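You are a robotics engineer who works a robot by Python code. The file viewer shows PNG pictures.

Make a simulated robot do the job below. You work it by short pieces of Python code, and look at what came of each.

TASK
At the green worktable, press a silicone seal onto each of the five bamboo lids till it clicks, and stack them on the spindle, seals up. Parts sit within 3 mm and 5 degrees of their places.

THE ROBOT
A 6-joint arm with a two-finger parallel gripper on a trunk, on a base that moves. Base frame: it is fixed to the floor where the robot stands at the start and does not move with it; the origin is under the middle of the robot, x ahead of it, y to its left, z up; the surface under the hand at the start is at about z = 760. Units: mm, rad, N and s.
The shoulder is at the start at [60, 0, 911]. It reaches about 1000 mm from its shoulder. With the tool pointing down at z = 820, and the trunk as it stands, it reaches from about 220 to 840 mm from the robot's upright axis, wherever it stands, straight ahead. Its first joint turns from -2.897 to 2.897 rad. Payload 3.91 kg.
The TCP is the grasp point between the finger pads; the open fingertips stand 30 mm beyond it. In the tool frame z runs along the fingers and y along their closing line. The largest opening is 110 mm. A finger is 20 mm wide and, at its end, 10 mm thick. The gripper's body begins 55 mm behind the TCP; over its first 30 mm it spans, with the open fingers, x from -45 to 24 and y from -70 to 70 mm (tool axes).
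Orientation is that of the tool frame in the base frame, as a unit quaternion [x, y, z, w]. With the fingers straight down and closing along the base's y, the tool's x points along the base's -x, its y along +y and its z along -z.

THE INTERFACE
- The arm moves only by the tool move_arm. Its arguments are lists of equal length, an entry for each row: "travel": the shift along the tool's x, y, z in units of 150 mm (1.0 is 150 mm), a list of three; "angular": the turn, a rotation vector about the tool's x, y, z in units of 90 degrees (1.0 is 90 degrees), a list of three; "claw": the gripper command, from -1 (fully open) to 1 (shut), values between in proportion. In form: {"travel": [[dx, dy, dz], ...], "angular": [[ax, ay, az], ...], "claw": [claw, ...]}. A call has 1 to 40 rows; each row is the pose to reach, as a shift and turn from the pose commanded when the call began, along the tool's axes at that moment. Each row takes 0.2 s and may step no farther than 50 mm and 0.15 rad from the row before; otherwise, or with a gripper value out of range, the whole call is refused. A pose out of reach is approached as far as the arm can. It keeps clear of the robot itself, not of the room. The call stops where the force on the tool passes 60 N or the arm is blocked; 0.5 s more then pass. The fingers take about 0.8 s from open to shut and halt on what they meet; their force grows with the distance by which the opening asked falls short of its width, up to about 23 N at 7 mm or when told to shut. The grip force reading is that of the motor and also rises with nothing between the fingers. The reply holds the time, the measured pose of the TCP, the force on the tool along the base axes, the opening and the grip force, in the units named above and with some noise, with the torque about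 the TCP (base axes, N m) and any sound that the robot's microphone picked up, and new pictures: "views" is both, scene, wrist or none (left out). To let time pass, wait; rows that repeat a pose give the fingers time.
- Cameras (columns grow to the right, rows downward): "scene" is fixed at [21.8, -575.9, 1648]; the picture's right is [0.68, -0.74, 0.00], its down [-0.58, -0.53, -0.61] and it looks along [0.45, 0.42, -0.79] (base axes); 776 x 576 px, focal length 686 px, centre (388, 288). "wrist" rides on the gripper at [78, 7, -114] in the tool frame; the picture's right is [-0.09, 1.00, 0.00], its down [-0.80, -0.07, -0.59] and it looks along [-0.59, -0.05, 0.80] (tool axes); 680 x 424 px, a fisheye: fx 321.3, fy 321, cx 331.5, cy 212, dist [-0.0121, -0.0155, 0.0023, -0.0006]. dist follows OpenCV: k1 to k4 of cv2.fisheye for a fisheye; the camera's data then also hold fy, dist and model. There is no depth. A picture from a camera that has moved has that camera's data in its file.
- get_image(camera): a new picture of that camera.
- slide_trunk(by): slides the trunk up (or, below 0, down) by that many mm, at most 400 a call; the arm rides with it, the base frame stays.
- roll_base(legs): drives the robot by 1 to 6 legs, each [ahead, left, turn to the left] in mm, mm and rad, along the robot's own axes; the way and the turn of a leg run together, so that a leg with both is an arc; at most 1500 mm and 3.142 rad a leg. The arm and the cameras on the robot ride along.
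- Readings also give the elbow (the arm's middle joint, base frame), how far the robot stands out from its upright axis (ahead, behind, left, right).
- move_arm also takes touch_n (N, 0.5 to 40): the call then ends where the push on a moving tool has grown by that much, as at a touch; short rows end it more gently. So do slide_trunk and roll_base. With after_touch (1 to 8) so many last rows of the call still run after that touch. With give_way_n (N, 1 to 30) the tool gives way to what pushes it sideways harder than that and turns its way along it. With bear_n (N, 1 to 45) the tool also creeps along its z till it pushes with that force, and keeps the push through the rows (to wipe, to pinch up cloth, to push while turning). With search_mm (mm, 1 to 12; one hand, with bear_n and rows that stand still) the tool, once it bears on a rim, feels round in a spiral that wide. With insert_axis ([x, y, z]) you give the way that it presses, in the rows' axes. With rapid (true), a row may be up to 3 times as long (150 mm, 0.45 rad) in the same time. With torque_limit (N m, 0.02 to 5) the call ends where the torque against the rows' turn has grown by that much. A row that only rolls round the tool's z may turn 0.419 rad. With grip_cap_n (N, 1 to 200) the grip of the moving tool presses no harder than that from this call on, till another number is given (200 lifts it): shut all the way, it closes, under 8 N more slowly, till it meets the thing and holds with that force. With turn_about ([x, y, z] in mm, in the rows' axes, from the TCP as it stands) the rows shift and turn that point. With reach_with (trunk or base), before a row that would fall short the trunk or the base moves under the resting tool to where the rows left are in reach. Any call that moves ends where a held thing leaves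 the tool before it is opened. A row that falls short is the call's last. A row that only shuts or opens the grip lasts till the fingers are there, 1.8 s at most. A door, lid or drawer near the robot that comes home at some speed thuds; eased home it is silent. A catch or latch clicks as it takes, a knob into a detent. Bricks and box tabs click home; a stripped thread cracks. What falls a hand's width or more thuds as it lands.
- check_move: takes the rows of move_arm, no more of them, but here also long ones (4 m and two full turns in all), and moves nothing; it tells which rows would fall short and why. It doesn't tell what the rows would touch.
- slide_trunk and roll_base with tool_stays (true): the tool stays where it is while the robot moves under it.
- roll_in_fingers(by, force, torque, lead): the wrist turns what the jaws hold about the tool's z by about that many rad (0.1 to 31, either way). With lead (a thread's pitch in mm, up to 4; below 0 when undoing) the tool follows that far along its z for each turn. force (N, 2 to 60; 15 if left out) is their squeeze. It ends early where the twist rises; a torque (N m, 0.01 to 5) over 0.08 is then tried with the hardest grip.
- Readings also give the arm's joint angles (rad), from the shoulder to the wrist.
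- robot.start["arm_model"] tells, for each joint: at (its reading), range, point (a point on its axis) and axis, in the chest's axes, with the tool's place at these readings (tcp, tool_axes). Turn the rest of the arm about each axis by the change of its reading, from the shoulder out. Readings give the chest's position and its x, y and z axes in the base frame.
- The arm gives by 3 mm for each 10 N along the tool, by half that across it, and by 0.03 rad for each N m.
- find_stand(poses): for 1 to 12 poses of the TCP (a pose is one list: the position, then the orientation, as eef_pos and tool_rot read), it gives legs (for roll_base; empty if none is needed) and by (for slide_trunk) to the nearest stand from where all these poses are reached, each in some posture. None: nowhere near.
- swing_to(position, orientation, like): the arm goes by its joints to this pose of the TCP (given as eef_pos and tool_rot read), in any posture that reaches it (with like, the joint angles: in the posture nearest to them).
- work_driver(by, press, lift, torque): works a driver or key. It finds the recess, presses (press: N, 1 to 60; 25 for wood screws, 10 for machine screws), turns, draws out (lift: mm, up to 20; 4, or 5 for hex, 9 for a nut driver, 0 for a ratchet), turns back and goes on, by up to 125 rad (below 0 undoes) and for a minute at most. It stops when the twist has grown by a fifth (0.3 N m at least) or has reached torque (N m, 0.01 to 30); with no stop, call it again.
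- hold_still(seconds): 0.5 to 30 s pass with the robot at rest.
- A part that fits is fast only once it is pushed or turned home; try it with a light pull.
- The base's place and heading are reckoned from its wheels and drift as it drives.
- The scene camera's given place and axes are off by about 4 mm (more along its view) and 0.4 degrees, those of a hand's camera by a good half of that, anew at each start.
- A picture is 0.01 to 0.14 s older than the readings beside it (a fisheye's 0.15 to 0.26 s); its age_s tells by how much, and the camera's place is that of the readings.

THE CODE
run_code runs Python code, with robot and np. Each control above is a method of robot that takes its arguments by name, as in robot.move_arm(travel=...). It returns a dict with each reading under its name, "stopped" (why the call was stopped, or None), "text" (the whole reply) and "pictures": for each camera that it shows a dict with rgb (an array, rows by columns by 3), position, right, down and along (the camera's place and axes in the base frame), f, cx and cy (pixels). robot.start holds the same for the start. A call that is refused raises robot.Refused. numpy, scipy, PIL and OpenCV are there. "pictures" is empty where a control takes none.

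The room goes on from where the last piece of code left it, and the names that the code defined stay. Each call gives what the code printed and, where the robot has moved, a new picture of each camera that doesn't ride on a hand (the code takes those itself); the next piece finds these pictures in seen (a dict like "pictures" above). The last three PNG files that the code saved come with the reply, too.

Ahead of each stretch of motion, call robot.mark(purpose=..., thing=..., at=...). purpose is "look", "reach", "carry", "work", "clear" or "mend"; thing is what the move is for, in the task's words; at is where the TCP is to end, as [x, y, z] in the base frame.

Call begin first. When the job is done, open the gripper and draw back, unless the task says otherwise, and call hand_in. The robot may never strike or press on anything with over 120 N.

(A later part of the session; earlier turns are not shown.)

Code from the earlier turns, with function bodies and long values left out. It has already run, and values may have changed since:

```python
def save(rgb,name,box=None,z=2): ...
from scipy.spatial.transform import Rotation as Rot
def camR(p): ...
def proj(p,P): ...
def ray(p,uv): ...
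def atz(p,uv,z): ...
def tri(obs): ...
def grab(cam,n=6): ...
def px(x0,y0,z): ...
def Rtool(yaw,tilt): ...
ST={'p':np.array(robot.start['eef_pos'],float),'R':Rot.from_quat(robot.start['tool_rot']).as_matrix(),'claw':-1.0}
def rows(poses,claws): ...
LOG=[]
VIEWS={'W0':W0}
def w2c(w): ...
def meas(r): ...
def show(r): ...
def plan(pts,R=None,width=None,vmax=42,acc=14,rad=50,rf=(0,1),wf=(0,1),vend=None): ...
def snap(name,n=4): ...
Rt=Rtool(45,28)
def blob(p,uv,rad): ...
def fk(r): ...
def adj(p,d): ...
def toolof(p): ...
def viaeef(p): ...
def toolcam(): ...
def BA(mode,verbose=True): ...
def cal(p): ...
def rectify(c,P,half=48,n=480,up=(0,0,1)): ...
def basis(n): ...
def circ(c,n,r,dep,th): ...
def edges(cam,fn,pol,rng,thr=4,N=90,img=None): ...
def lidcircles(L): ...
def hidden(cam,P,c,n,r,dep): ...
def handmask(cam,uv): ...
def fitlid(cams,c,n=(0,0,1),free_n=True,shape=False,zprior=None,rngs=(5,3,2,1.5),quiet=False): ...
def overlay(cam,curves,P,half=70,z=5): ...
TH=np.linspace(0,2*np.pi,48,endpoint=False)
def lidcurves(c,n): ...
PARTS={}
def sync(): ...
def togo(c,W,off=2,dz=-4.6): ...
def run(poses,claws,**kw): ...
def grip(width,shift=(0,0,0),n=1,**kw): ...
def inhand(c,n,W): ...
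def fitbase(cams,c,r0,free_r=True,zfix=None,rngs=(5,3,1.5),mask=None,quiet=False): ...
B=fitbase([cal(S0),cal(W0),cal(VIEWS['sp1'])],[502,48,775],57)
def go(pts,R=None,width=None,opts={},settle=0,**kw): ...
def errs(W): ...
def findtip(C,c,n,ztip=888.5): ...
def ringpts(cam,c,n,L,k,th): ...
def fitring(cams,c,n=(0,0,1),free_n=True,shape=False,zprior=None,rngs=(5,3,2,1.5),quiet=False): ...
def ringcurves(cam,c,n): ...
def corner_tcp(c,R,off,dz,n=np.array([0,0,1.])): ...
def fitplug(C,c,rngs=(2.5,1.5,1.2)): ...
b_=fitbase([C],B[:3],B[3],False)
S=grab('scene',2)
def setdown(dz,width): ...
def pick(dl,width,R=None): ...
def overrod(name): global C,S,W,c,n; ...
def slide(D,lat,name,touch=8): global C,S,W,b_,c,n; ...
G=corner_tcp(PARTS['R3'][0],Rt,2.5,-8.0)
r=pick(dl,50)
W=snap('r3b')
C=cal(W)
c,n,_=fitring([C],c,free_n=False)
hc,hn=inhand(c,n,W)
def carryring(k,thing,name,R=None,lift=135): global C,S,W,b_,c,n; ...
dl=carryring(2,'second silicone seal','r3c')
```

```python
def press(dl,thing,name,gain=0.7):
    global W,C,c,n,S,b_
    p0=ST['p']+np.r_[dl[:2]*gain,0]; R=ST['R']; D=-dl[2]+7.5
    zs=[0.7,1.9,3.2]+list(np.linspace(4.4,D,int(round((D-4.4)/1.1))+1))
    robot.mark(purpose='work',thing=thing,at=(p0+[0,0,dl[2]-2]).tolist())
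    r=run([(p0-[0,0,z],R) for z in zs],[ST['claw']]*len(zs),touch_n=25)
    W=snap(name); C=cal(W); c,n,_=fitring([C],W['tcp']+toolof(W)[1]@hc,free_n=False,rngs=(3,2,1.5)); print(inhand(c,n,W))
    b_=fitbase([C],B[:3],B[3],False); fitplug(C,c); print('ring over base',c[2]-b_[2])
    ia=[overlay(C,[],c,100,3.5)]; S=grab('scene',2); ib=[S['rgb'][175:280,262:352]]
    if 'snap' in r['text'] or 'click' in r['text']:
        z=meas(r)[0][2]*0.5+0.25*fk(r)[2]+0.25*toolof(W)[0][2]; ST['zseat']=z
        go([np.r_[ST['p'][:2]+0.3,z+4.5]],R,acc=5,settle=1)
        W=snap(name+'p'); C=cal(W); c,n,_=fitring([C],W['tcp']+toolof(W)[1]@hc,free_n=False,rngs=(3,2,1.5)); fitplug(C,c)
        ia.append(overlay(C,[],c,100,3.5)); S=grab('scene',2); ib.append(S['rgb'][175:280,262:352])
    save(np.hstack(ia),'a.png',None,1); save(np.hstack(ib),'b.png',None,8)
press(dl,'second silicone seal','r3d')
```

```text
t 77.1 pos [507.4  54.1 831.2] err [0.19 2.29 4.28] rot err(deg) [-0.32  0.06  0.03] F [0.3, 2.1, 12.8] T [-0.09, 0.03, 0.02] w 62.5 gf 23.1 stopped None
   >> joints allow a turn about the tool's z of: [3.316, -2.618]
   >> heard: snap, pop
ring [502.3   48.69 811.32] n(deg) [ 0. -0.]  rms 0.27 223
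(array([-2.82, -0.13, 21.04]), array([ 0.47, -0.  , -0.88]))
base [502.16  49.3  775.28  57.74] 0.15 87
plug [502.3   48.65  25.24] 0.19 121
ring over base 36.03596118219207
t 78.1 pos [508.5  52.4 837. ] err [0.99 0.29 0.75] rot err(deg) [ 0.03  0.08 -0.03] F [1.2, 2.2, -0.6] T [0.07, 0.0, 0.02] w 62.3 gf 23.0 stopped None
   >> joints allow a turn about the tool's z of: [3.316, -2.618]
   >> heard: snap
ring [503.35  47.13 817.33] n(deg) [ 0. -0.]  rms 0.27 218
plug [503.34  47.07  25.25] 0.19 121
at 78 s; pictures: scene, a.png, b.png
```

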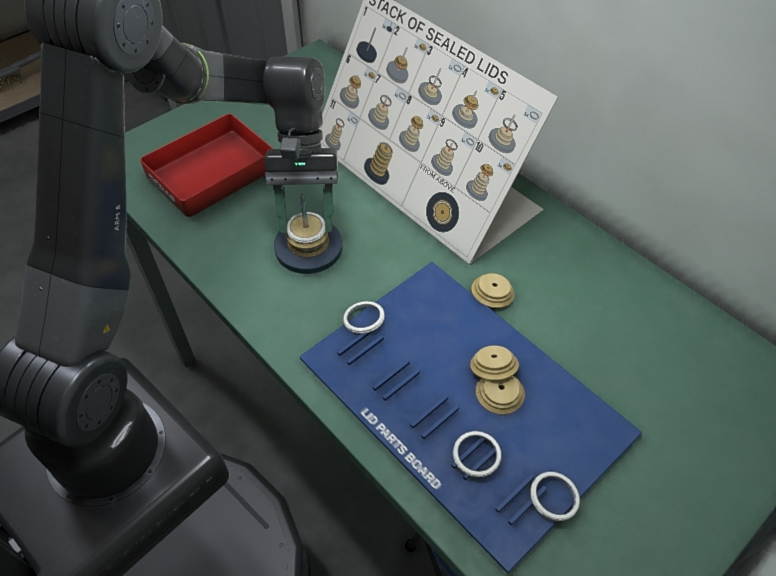

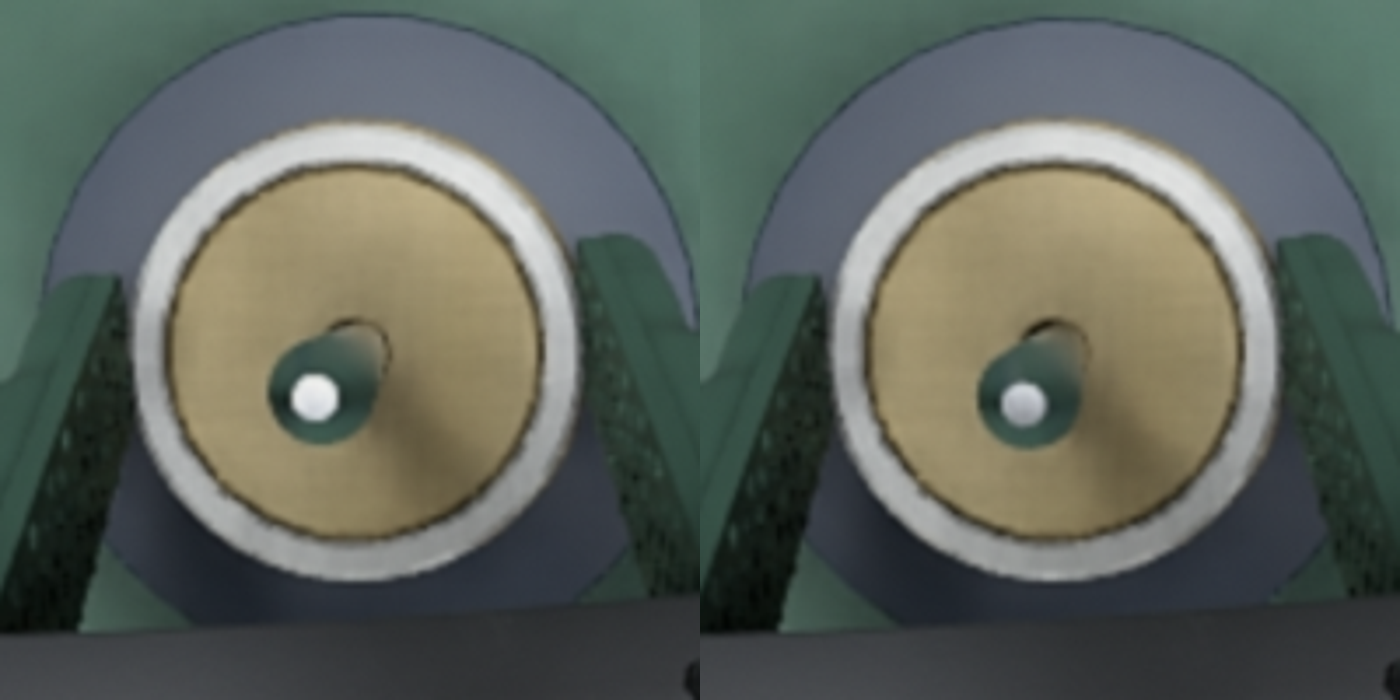

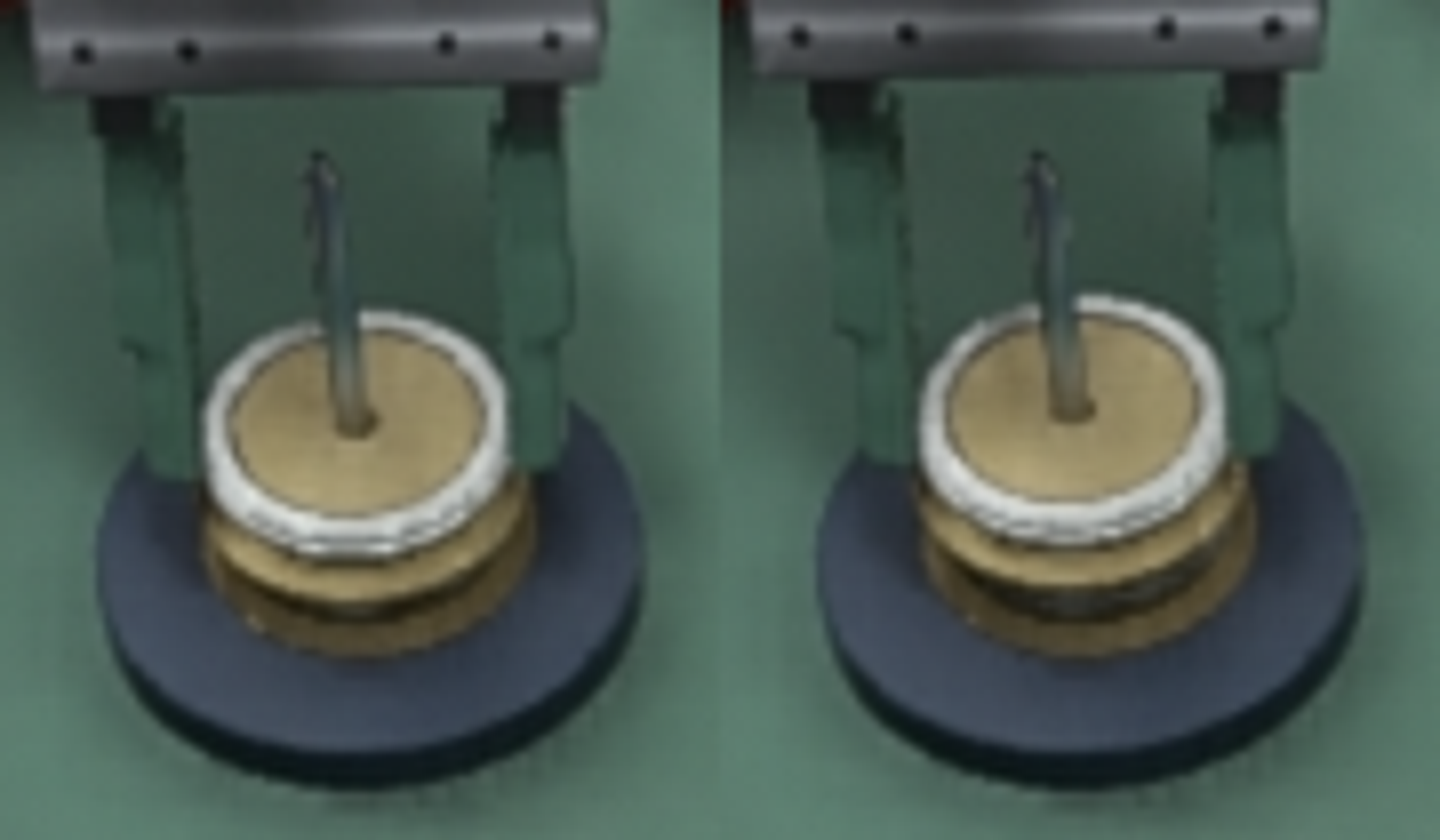

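```python
for r in LOG[-2:]: print({k:v for k,v in r.items() if k in('heard','time','contact_force','wrist_torque')}); print(list(r.keys()))
ims=[]
for v in ['r2d','r2e','r3d','r3dp']:
    ims.append(VIEWS[v]['rgb'][100:245,260:408])
save(np.vstack([np.hstack(ims[:2]),np.hstack(ims[2:])]),'a.png',None,4.5)
S=grab('scene',8); save(255*(S['rgb'][200:270,275:340]/255)**0.6,'b.png',None,14)
```

```text
{'time': 77.1, 'contact_force': [0.3, 2.1, 12.8], 'wrist_torque': [-0.09, 0.03, 0.02], 'heard': 'snap, pop'}
['stopped', 'text', 'time', 'eef_pos', 'tool_rot', 'contact_force', 'wrist_torque', 'width', 'gripper_force', 'joint angles', 'elbow', "joints allow a turn about the tool's z of", 'trunk travel left (down, up)', 'robot x, y, heading', 'stands out', 'chest position', 'chest axes', 'heard', 'pictures']
{'time': 78.1, 'contact_force': [1.2, 2.2, -0.6], 'wrist_torque': [0.07, 0.0, 0.02], 'heard': 'snap'}
['stopped', 'text', 'time', 'eef_pos', 'tool_rot', 'contact_force', 'wrist_torque', 'width', 'gripper_force', 'joint angles', 'elbow', "joints allow a turn about the tool's z of", 'trunk travel left (down, up)', 'robot x, y, heading', 'stands out', 'chest position', 'chest axes', 'heard', 'pictures']
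at 78 s; pictures: a.png, b.png
```

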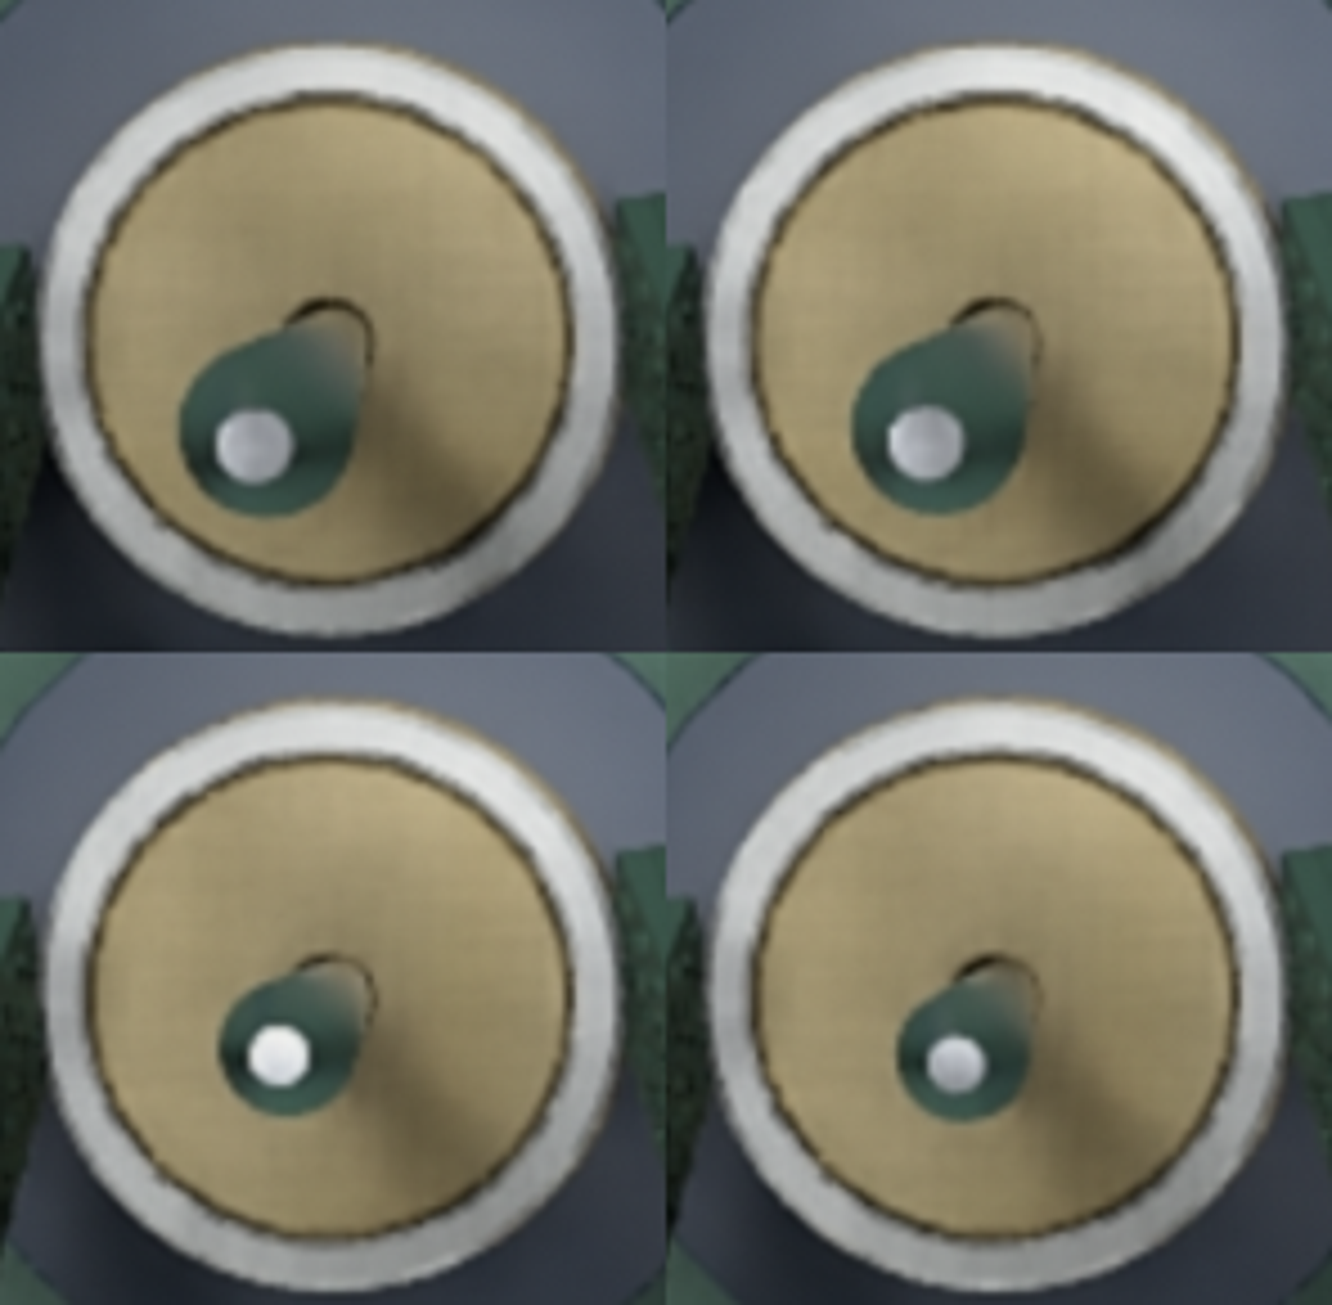

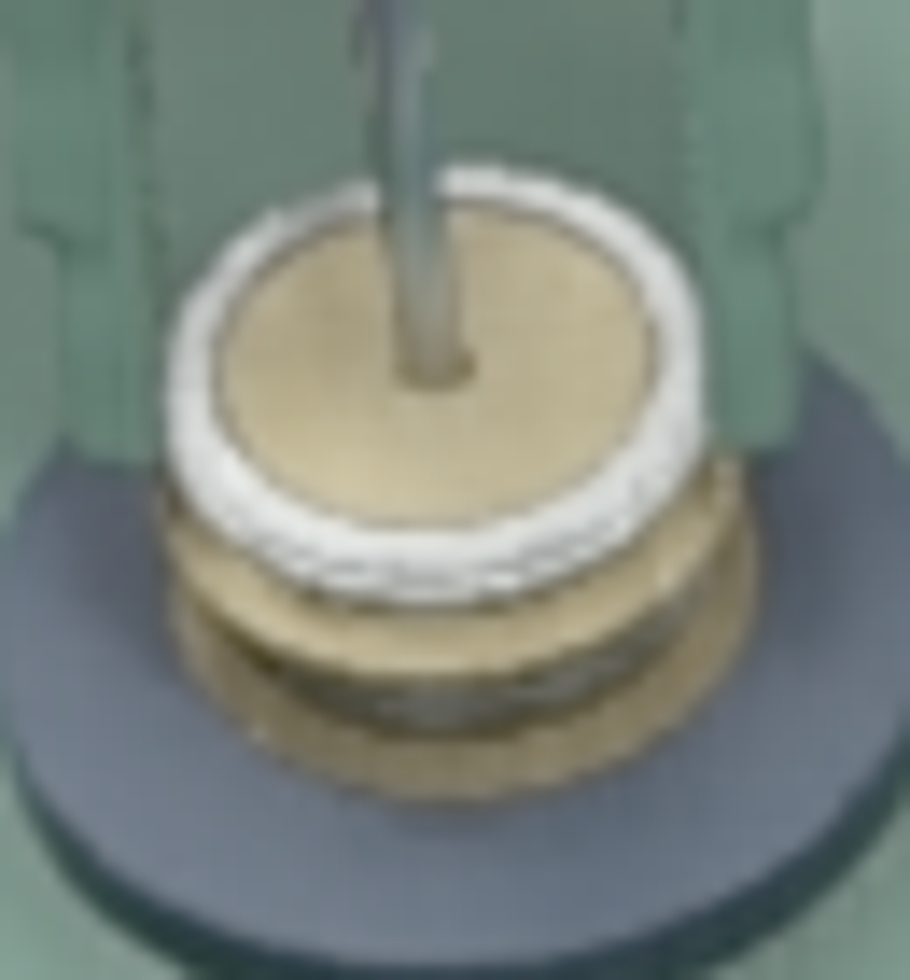

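```python
r=run([(ST['p']+[0.2,0.6,1.0],Rt)]*3,[ST['claw']]*3)
W=snap('r3e'); C=cal(W); c,n,_=fitring([C],W['tcp']+toolof(W)[1]@hc,free_n=False,rngs=(3,2,1.5)); fitplug(C,c); b_=fitbase([C],B[:3],B[3],False); print(c[2]-b_[2])
S=grab('scene',6); save(255*(S['rgb'][200:270,275:340]/255)**0.6,'b.png',None,12)
save(W['rgb'][100:245,260:408],'a.png',None,5)
```

```text
t 78.7 pos [508.6  52.4 837.4] err [ 0.89 -0.31  0.15] rot err(deg) [0.01 0.2  0.06] F [-0.3, 1.5, -0.5] T [0.0, -0.03, 0.02] w 62.3 gf 23.2 stopped None
   >> mean force: [0.3, 1.28, -0.97]
   >> joints allow a turn about the tool's z of: [3.316, -2.618]
ring [503.42  47.09 817.74] n(deg) [ 0. -0.]  rms 0.27 218
plug [503.42  47.04  25.25] 0.2 121
base [503.72  47.83 776.66  57.74] 0.17 87
41.07939066768654
at 79 s; pictures: scene, b.png, a.png
```

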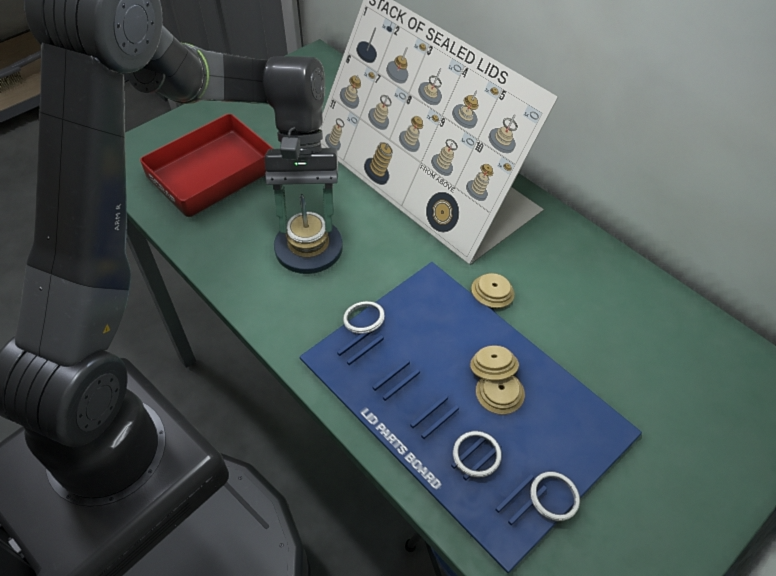

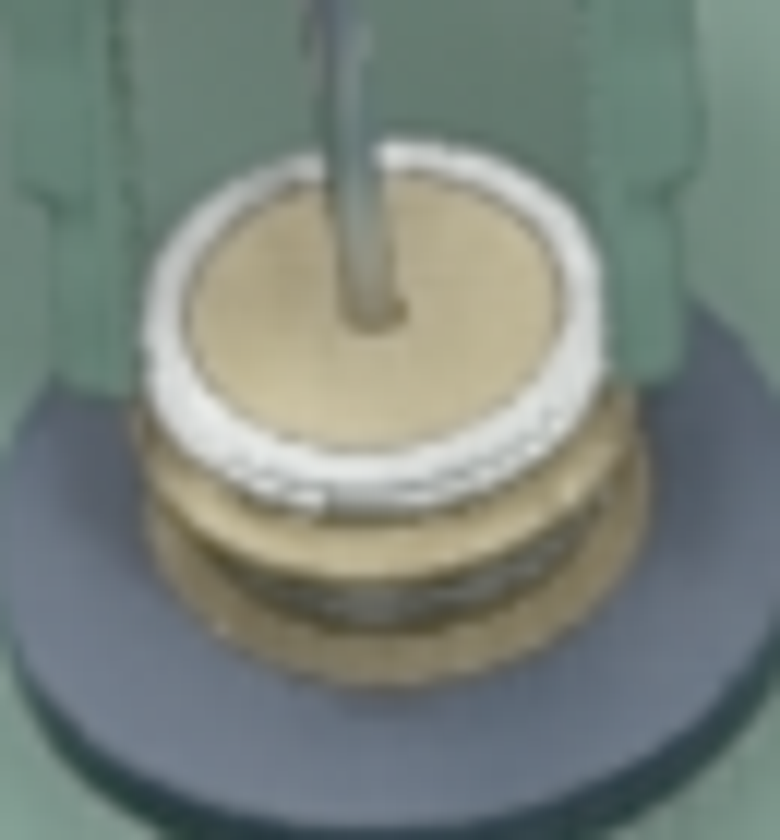

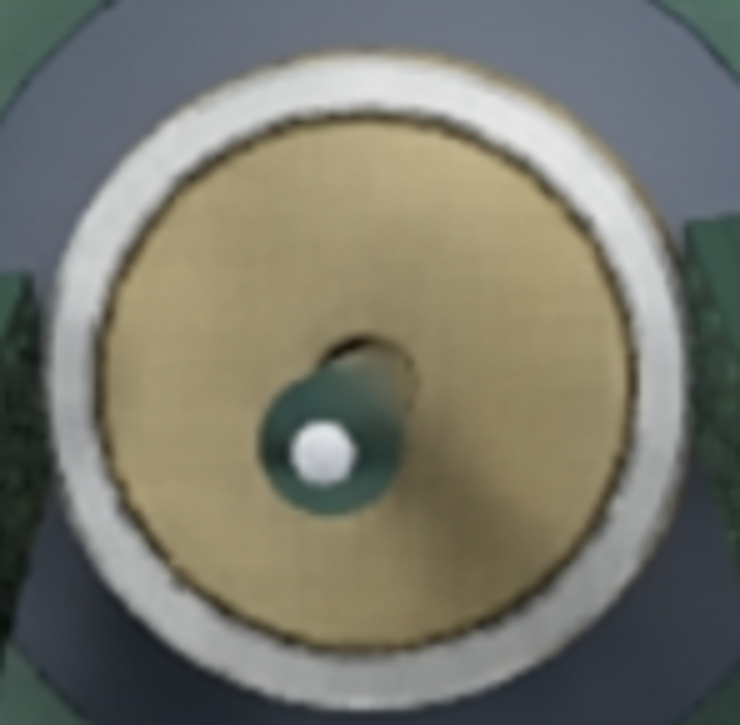

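```python
def align(n):
    n=np.array(n)/np.linalg.norm(n); ax=np.cross([0,0,1],n); s=np.linalg.norm(ax)
    return np.eye(3) if s<1e-9 else Rot.from_rotvec(ax/s*np.arcsin(s)).as_matrix()
S=grab('scene',3)
for k in ['L3','L2']: fitlid([cal(S)],*PARTS[k],zprior=PARTS[k][0][2])
c3,n3=PARTS['L3']; R3=align(n3)@Rt
G=corner_tcp(c3,R3,2,-4.6,n3); print(G)
sv=dict(ST); ps,cl=plan([np.r_[ST['p'][:2],965],G+n3*125,G+n3*11+[-0.8,0.3,0]],R3,57,rad=[42,70],wf=(0.3,0.7),rf=(0.2,0.8))
chk=robot.check_move(**rows(ps,cl)); print(chk['text']); assert 'every row is in reach' in chk['text']
robot.mark(purpose='clear',thing='second silicone seal',at=(ST['p']+[0,0,105]).tolist())
r=setdown(5.2,74)
if 'heard' not in r:
    robot.mark(purpose='reach',thing='third bamboo lid',at=G.tolist())
    r=go([np.r_[ST['p'][:2],965],G+n3*125,G+n3*11+[-0.8,0.3,0]],R3,57,rad=[42,70],wf=(0.3,0.7),rf=(0.2,0.8),settle=3)
    W=snap('l3a'); errs(W); C=cal(W); c,n,_=fitlid([C],c3,n3)
    dl=corner_tcp(c,toolof(W)[1],2,-4.5,n)-W['tcp']; print('to go',dl,align(n).T@dl)
    save(overlay(C,lidcurves(c,n),c,120,4),'a.png',None,1)
```

```text
lid [ 524.73 -325.7   796.66] n(deg) [ 8.52 16.15]  rms 0.2 176
lid [ 640.55 -240.11  783.34] n(deg) [ 5.3  -1.55]  rms 0.17 179
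[ 533.17 -313.8   817.4 ]
every row is in reach
t 79.8 pos [508.2  52.7 832.6] err [ 0.49 -0.01  0.55] rot err(deg) [-0.15  0.28  0.12] F [0.0, -0.2, 0.3] T [-0.02, -0.02, 0.01] w 74.4 gf 0.1 stopped None
   >> joints allow a turn about the tool's z of: [3.316, -2.618]
t 84.4 pos [ 533.6 -312.1  827.7] err [-0.62 -1.87 -0.04] rot err(deg) [-0.08  0.1  -0.11] F [0.8, 0.0, 0.5] T [-0.01, 0.02, -0.03] w 58.2 gf 0.1 stopped None
   >> mean force: [-0.07, -0.07, -0.19]
   >> joints allow a turn about the tool's z of: [3.665, -2.269]
offsets eef [-0.62 -1.87 -0.04] cam [ 1.04 -0.58 -1.03] fk [-0.23 -3.14  1.4 ]
lid [ 525.38 -325.42  797.26] n(deg) [ 9.97 17.32]  rms 0.22 186
to go [ 0.34 -1.67 -9.59] [ 2.05  1.3  -9.43]
at 84 s; pictures: scene, a.png
```

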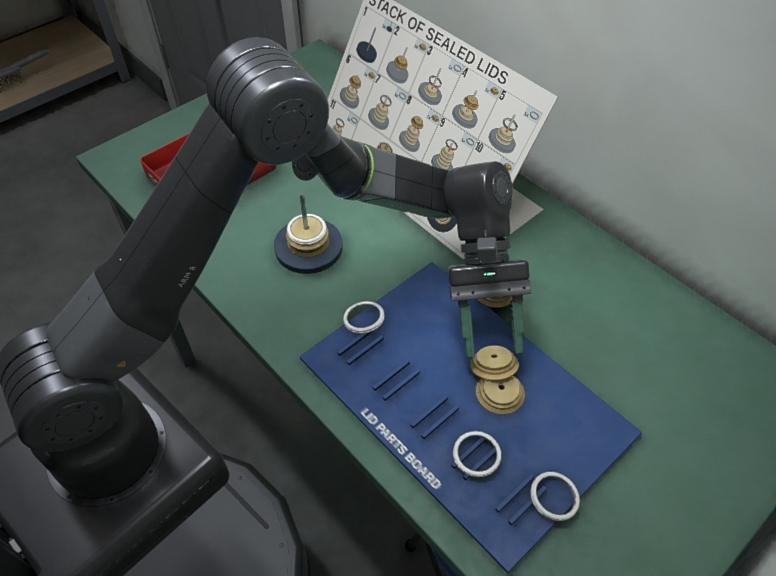

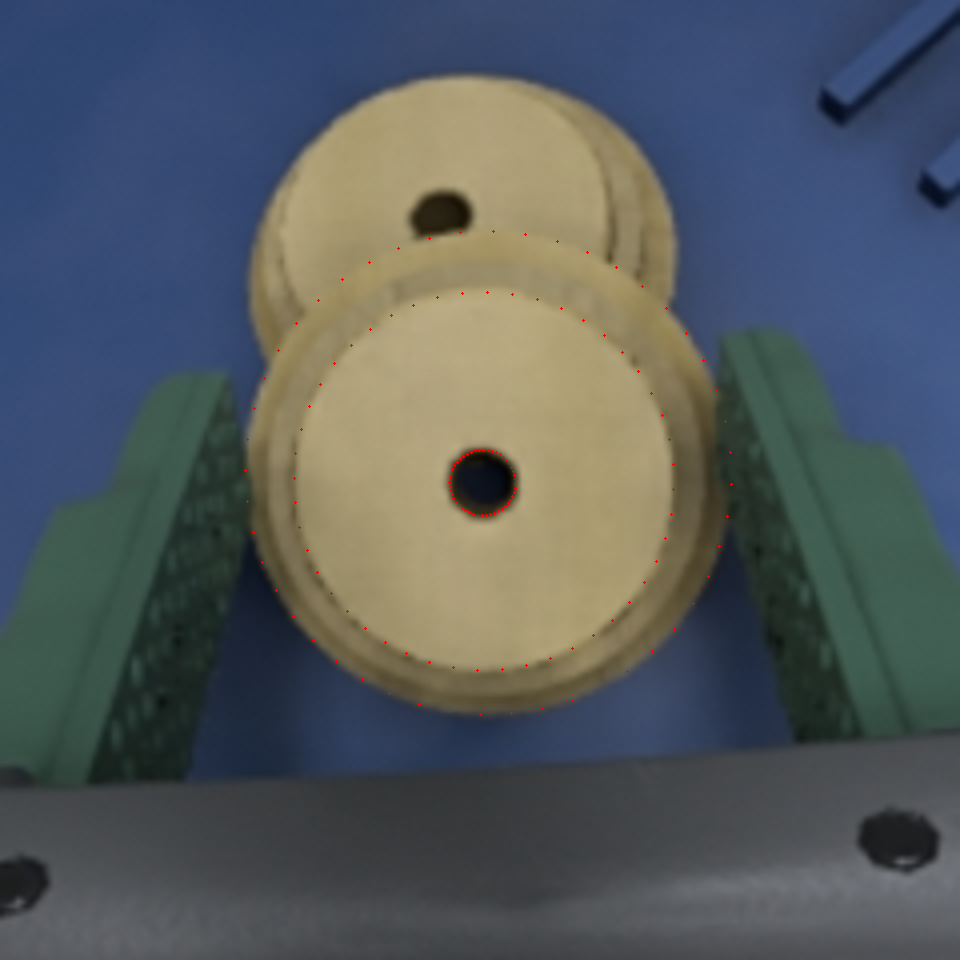

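```python
def soften(dl,n,g=0.7): a_=n*(dl@n); return a_+(dl-a_)*g
r=pick(soften(dl,n),38)
W=snap('l3b'); errs(W); C=cal(W); c,n,_=fitlid([C],c,n); hc,hn=inhand(c,n,W); print(hc,hn,align(n).T@(corner_tcp(c,toolof(W)[1],2,-4.5,n)-W['tcp']))
save(overlay(C,lidcurves(c,n),c,120,3),'a.png',None,1)
```

```text
t 86.2 pos [ 534.9 -312.6  817.3] err [ 0.93 -0.35 -1.07] rot err(deg) [ 0.15  0.08 -0.17] F [-0.2, -0.2, -0.5] T [0.0, 0.01, 0.02] w 50.5 gf 23.0 stopped None
   >> mean force: [0.19, -0.08, 0.02]
   >> joints allow a turn about the tool's z of: [3.665, -2.269]
offsets eef [ 0.93 -0.35 -1.07] cam [ 1.42 -1.1  -2.12] fk [ 0.1  -1.51  0.63]
lid [ 524.9  -325.65  796.23] n(deg) [10.36 17.13]  rms 0.22 157
[-4.53  0.01 26.34] [ 0.46 -0.01 -0.89] [-1.25 -1.21 -0.91]
at 86 s; pictures: scene, a.png
```

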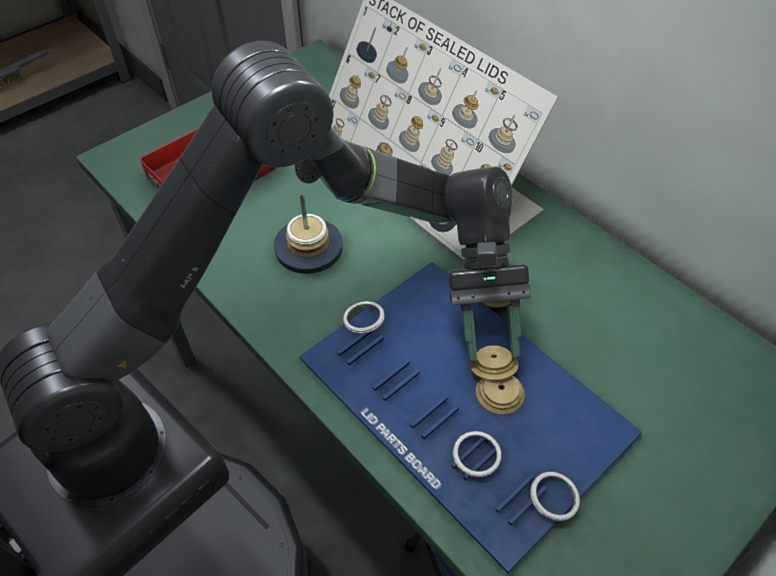

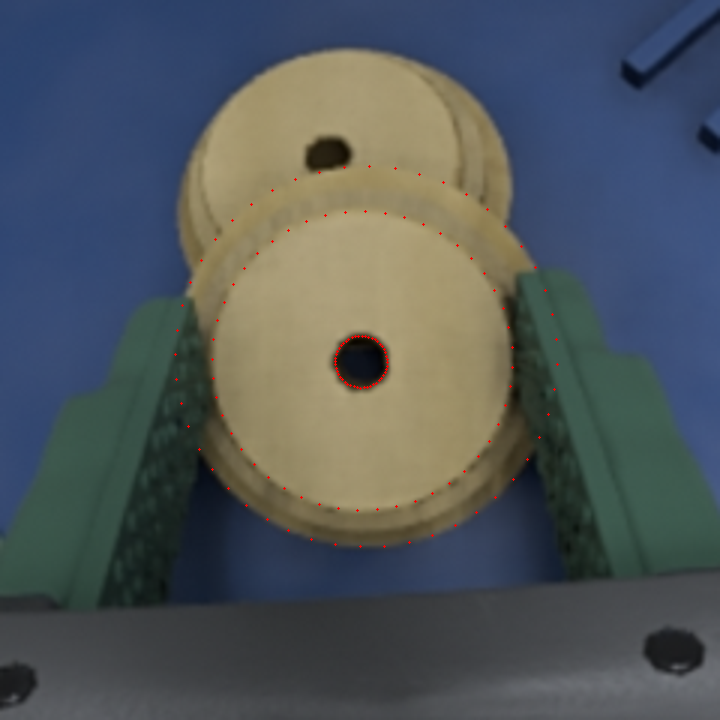

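```python
H=np.array([501.7,48.1,888.5+24.5])-Rt@hc; print(H)
robot.mark(purpose='carry',thing='third bamboo lid',at=(H-[0,0,81]).tolist())
r=go([ST['p']+[5,10,120],H+[0,0,16],H],Rt,rad=[60,8],rf=(0.08,0.7),settle=3,acc=12)
dl=overrod('l3c')
```

```text
[507.62  54.01 938.39]
t 90.7 pos [507.9  52.6 937.8] err [ 0.28 -1.41 -0.59] rot err(deg) [-0.08  0.28 -0.16] F [0.4, 0.6, -0.5] T [-0.03, -0.03, -0.04] w 50.5 gf 23.4 stopped None
   >> mean force: [-0.26, 0.07, -0.45]
   >> joints allow a turn about the tool's z of: [3.316, -2.618]
offsets eef [ 0.28 -1.41 -0.59] cam [ 0.13 -0.77 -1.37] fk [-0.48 -1.29 -0.32]
lid [502.2   46.57 912.56] n(deg) [ 1.89 -0.3 ]  rms 0.24 166
(array([-4.61, -0.29, 26.16]), array([ 0.45, -0.03, -0.89]))
tip offset [ 1.35 -0.18 -0.01]
base [502.95  48.96 776.57  57.74] 0.38 71
at 91 s; pictures: scene, a.png, b.png
```

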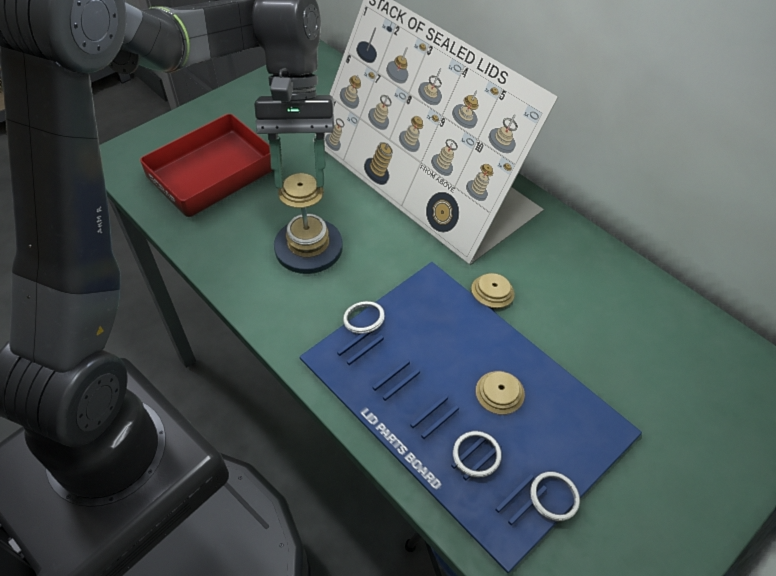

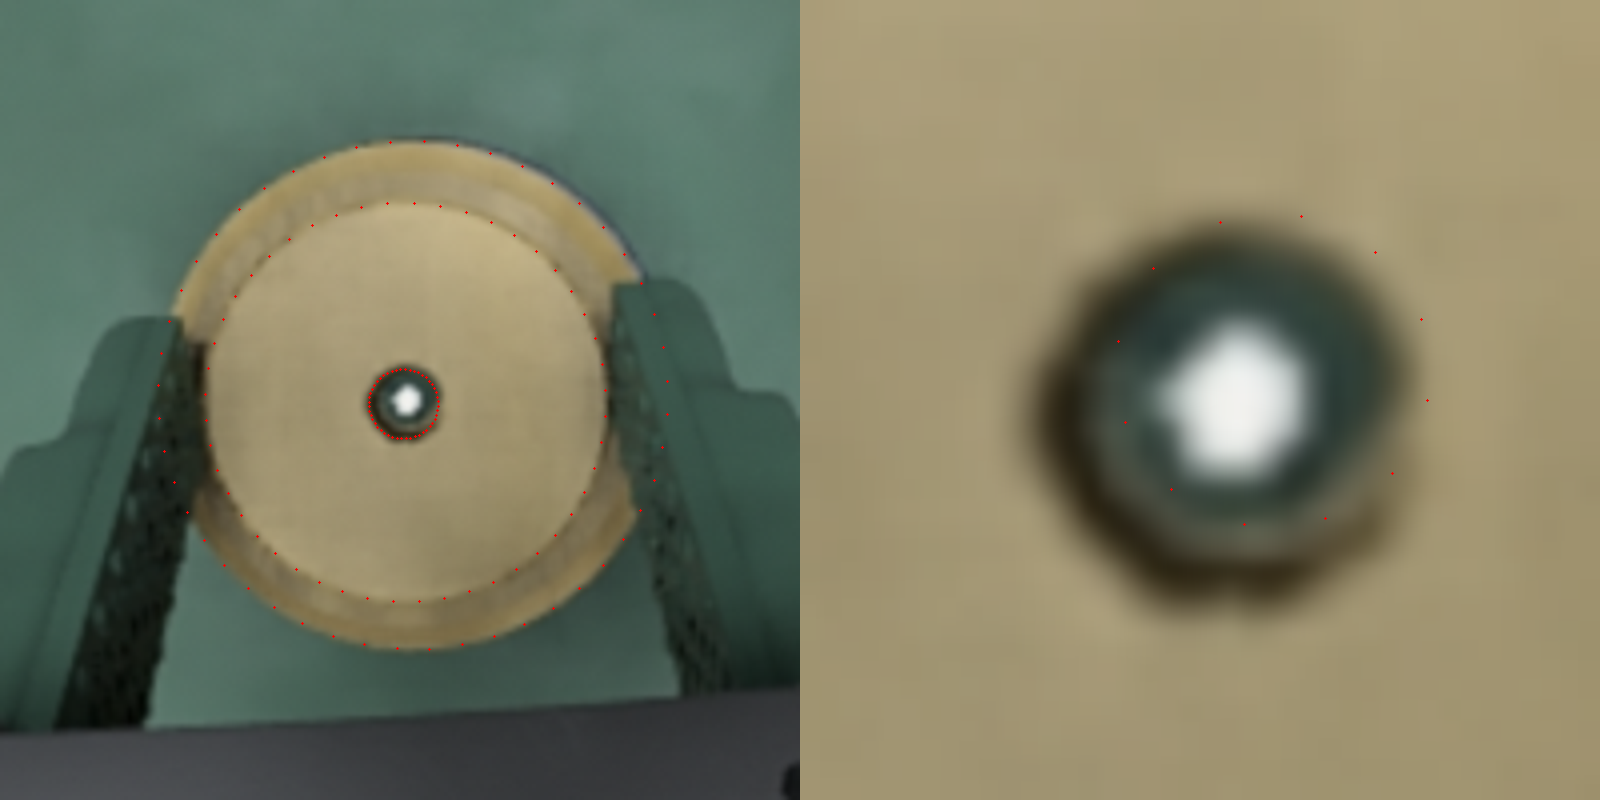

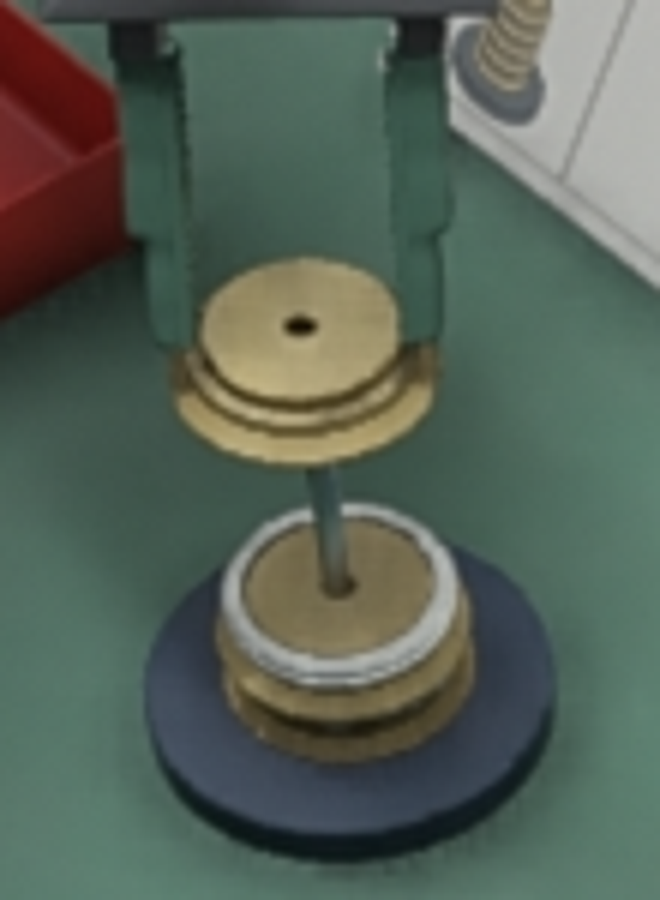

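```python
def slide(D,lat,name,touch=8,tilt=(0,0)):
    global W,C,c,n,S,b_
    R=align(np.r_[np.radians(tilt),1]).T@ST['R']; p0=ST['p']+np.r_[lat[:2],0]+ST['R']@hc-R@hc
    zs=[1,3,6,9,13]+list(np.linspace(13,D-9,max(2,int(np.ceil((D-22)/5))+1))[1:])+[D-6,D-3.5]+list(np.arange(D-2,D+6,1.2))
    zs=[z for i,z in enumerate(zs) if i==0 or z>max(zs[:i])]
    r=run([(p0-[0,0,z],R) for z in zs],[ST['claw']]*len(zs),touch_n=touch); print('went down',p0[2]-ST['p'][2],'of',D)
    W=snap(name); errs(W); C=cal(W); R=toolof(W)[1]; c,n,_=fitlid([C],W['tcp']+R@hc,R@hn,rngs=(3,2,1.5)); print(inhand(c,n,W)); b_=fitbase([C],B[:3],B[3],False); print('top over base',c[2]-b_[2])
    save(W['rgb'],'a.png',(170,20,490,300),2.5)
    S=grab('scene',2); save(S['rgb'],'b.png',(260,160,360,280),7); fitbase([cal(S)],B[:3],B[3],False,B[2])
slide(81.7,np.array([0.4,0,0]),'l3d',touch=7,tilt=(1.2,0))
```

```text
t 96.3 pos [508.8  54.4 856.5] err [1.31 0.39 4.9 ] rot err(deg) [-0.1   0.3  -0.19] F [-0.3, 1.3, -0.7] T [0.05, 0.01, 0.0] w 50.5 gf 23.2 stopped stopped in row 26: the force on the tool changed by as much as was asked; the commanded pose now lies on the row's line, as far along as the tool got
   >> joints allow a turn about the tool's z of: [3.316, -2.618]
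   >> stopped in row 26: the force on the tool changed by as much as was asked; the commanded pose now lies on the row's line, as far along as the tool got
went down 82.00405949217077 of 81.7
offsets eef [1.31 0.39 0.  ] cam [ 0.77 -1.61  0.28] fk [ 0.13 -0.92  1.76]
lid [503.6   48.41 831.04] n(deg) [-0.04 -0.36]  rms 0.21 150
(array([-4.67, -0.2 , 26.25]), array([ 0.46, -0.02, -0.89]))
base [503.5   49.08 775.81  57.74] 0.18 94
top over base 55.22686842421308
base [502.69  48.56 776.57  57.74] 0.23 55
at 96 s; pictures: scene, a.png, b.png
```

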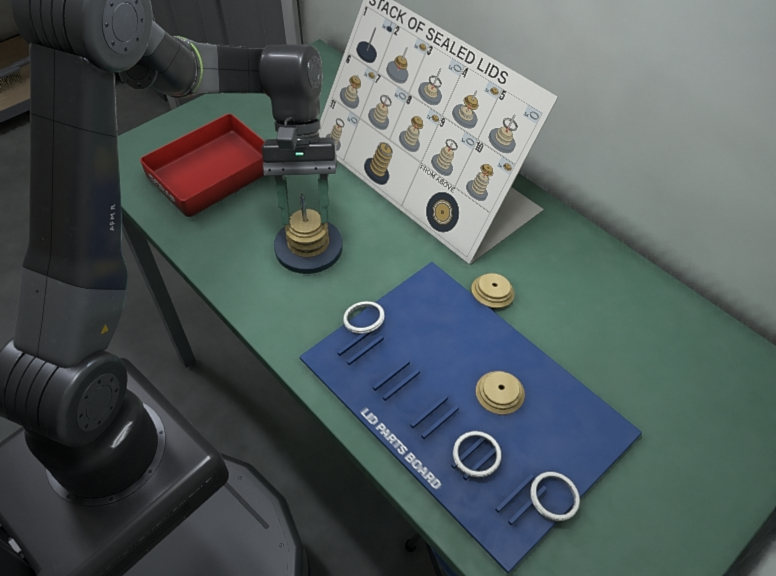

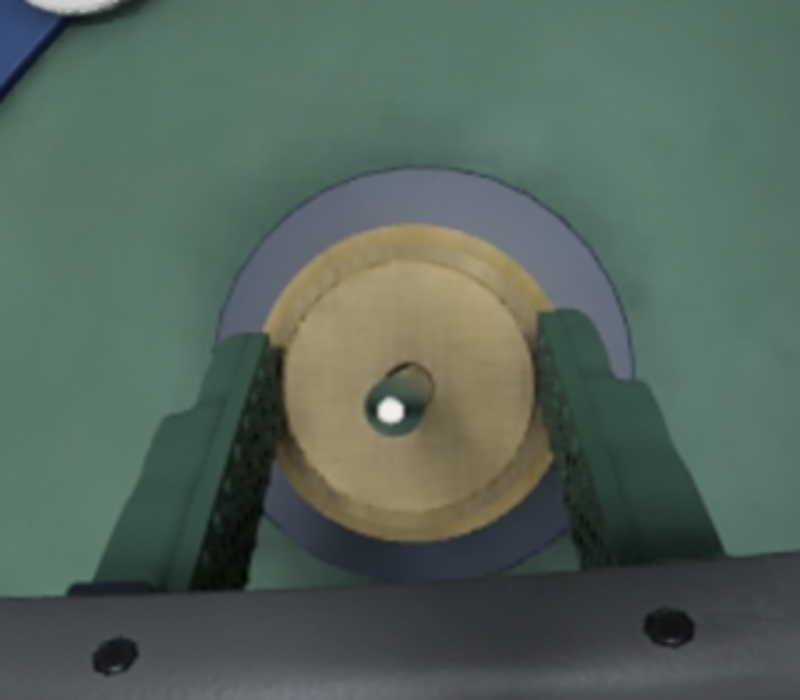

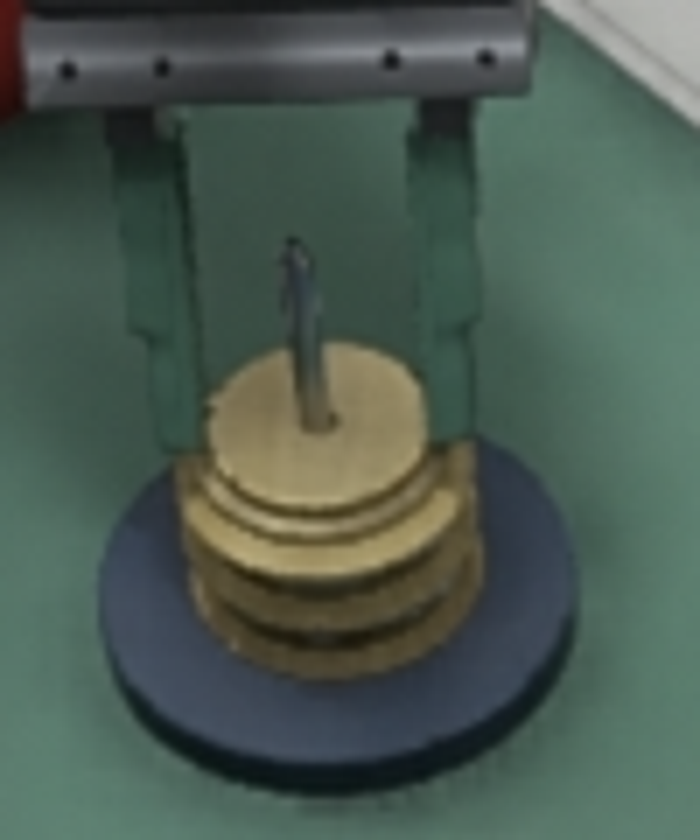

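```python
G=corner_tcp(PARTS['R4'][0],Rt,2.5,-7.5); print(G)
robot.mark(purpose='clear',thing='third bamboo lid',at=(ST['p']+[0,0,90]).tolist())
r=grip(62)
robot.mark(purpose='reach',thing='third silicone seal',at=G.tolist())
r=go([np.r_[ST['p'][:2],962],G+[10,30,130],G+[-1.2,-0.2,17]],Rt,width=76,rad=[40,70],wf=(0,0.3),rf=(0.2,0.8),settle=2)
W=snap('r4a'); errs(W); C=cal(W); c,n,_=fitring([C],PARTS['R4'][0],free_n=False)
dl=corner_tcp(c,toolof(W)[1],2.5,-7.5)-W['tcp']; print('to go',dl)
save(W['rgb'],'a.png',None,1.6)
```

```text
[ 401.22 -392.84  804.12]
t 96.8 pos [507.6  53.7 855.1] err [ 0.11 -0.31 -1.4 ] rot err(deg) [-0.1   0.3  -0.19] F [0.1, -0.3, 0.8] T [0.01, 0.01, -0.01] w 61.8 gf 0.0 stopped None
   >> mean force: [0.21, 0.03, -0.05]
   >> joints allow a turn about the tool's z of: [3.316, -2.618]
t 101.5 pos [ 400.1 -392.1  823.2] err [0.08 0.94 2.08] rot err(deg) [-0.05  0.05  0.09] F [0.4, -0.1, 0.7] T [-0.02, 0.0, 0.01] w 76.5 gf 0.0 stopped None
   >> mean force: [-0.12, -0.02, -0.21]
   >> joints allow a turn about the tool's z of: [4.014, -1.92]
offsets eef [0.08 0.94 2.08] cam [1.91 1.02 1.12] fk [-0.17  0.99  0.33]
ring [ 395.5  -398.25  783.17] n(deg) [-0. -0.]  rms 0.26 243
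to go [  0.5   -1.05 -18.54]
at 102 s; pictures: scene, a.png
```

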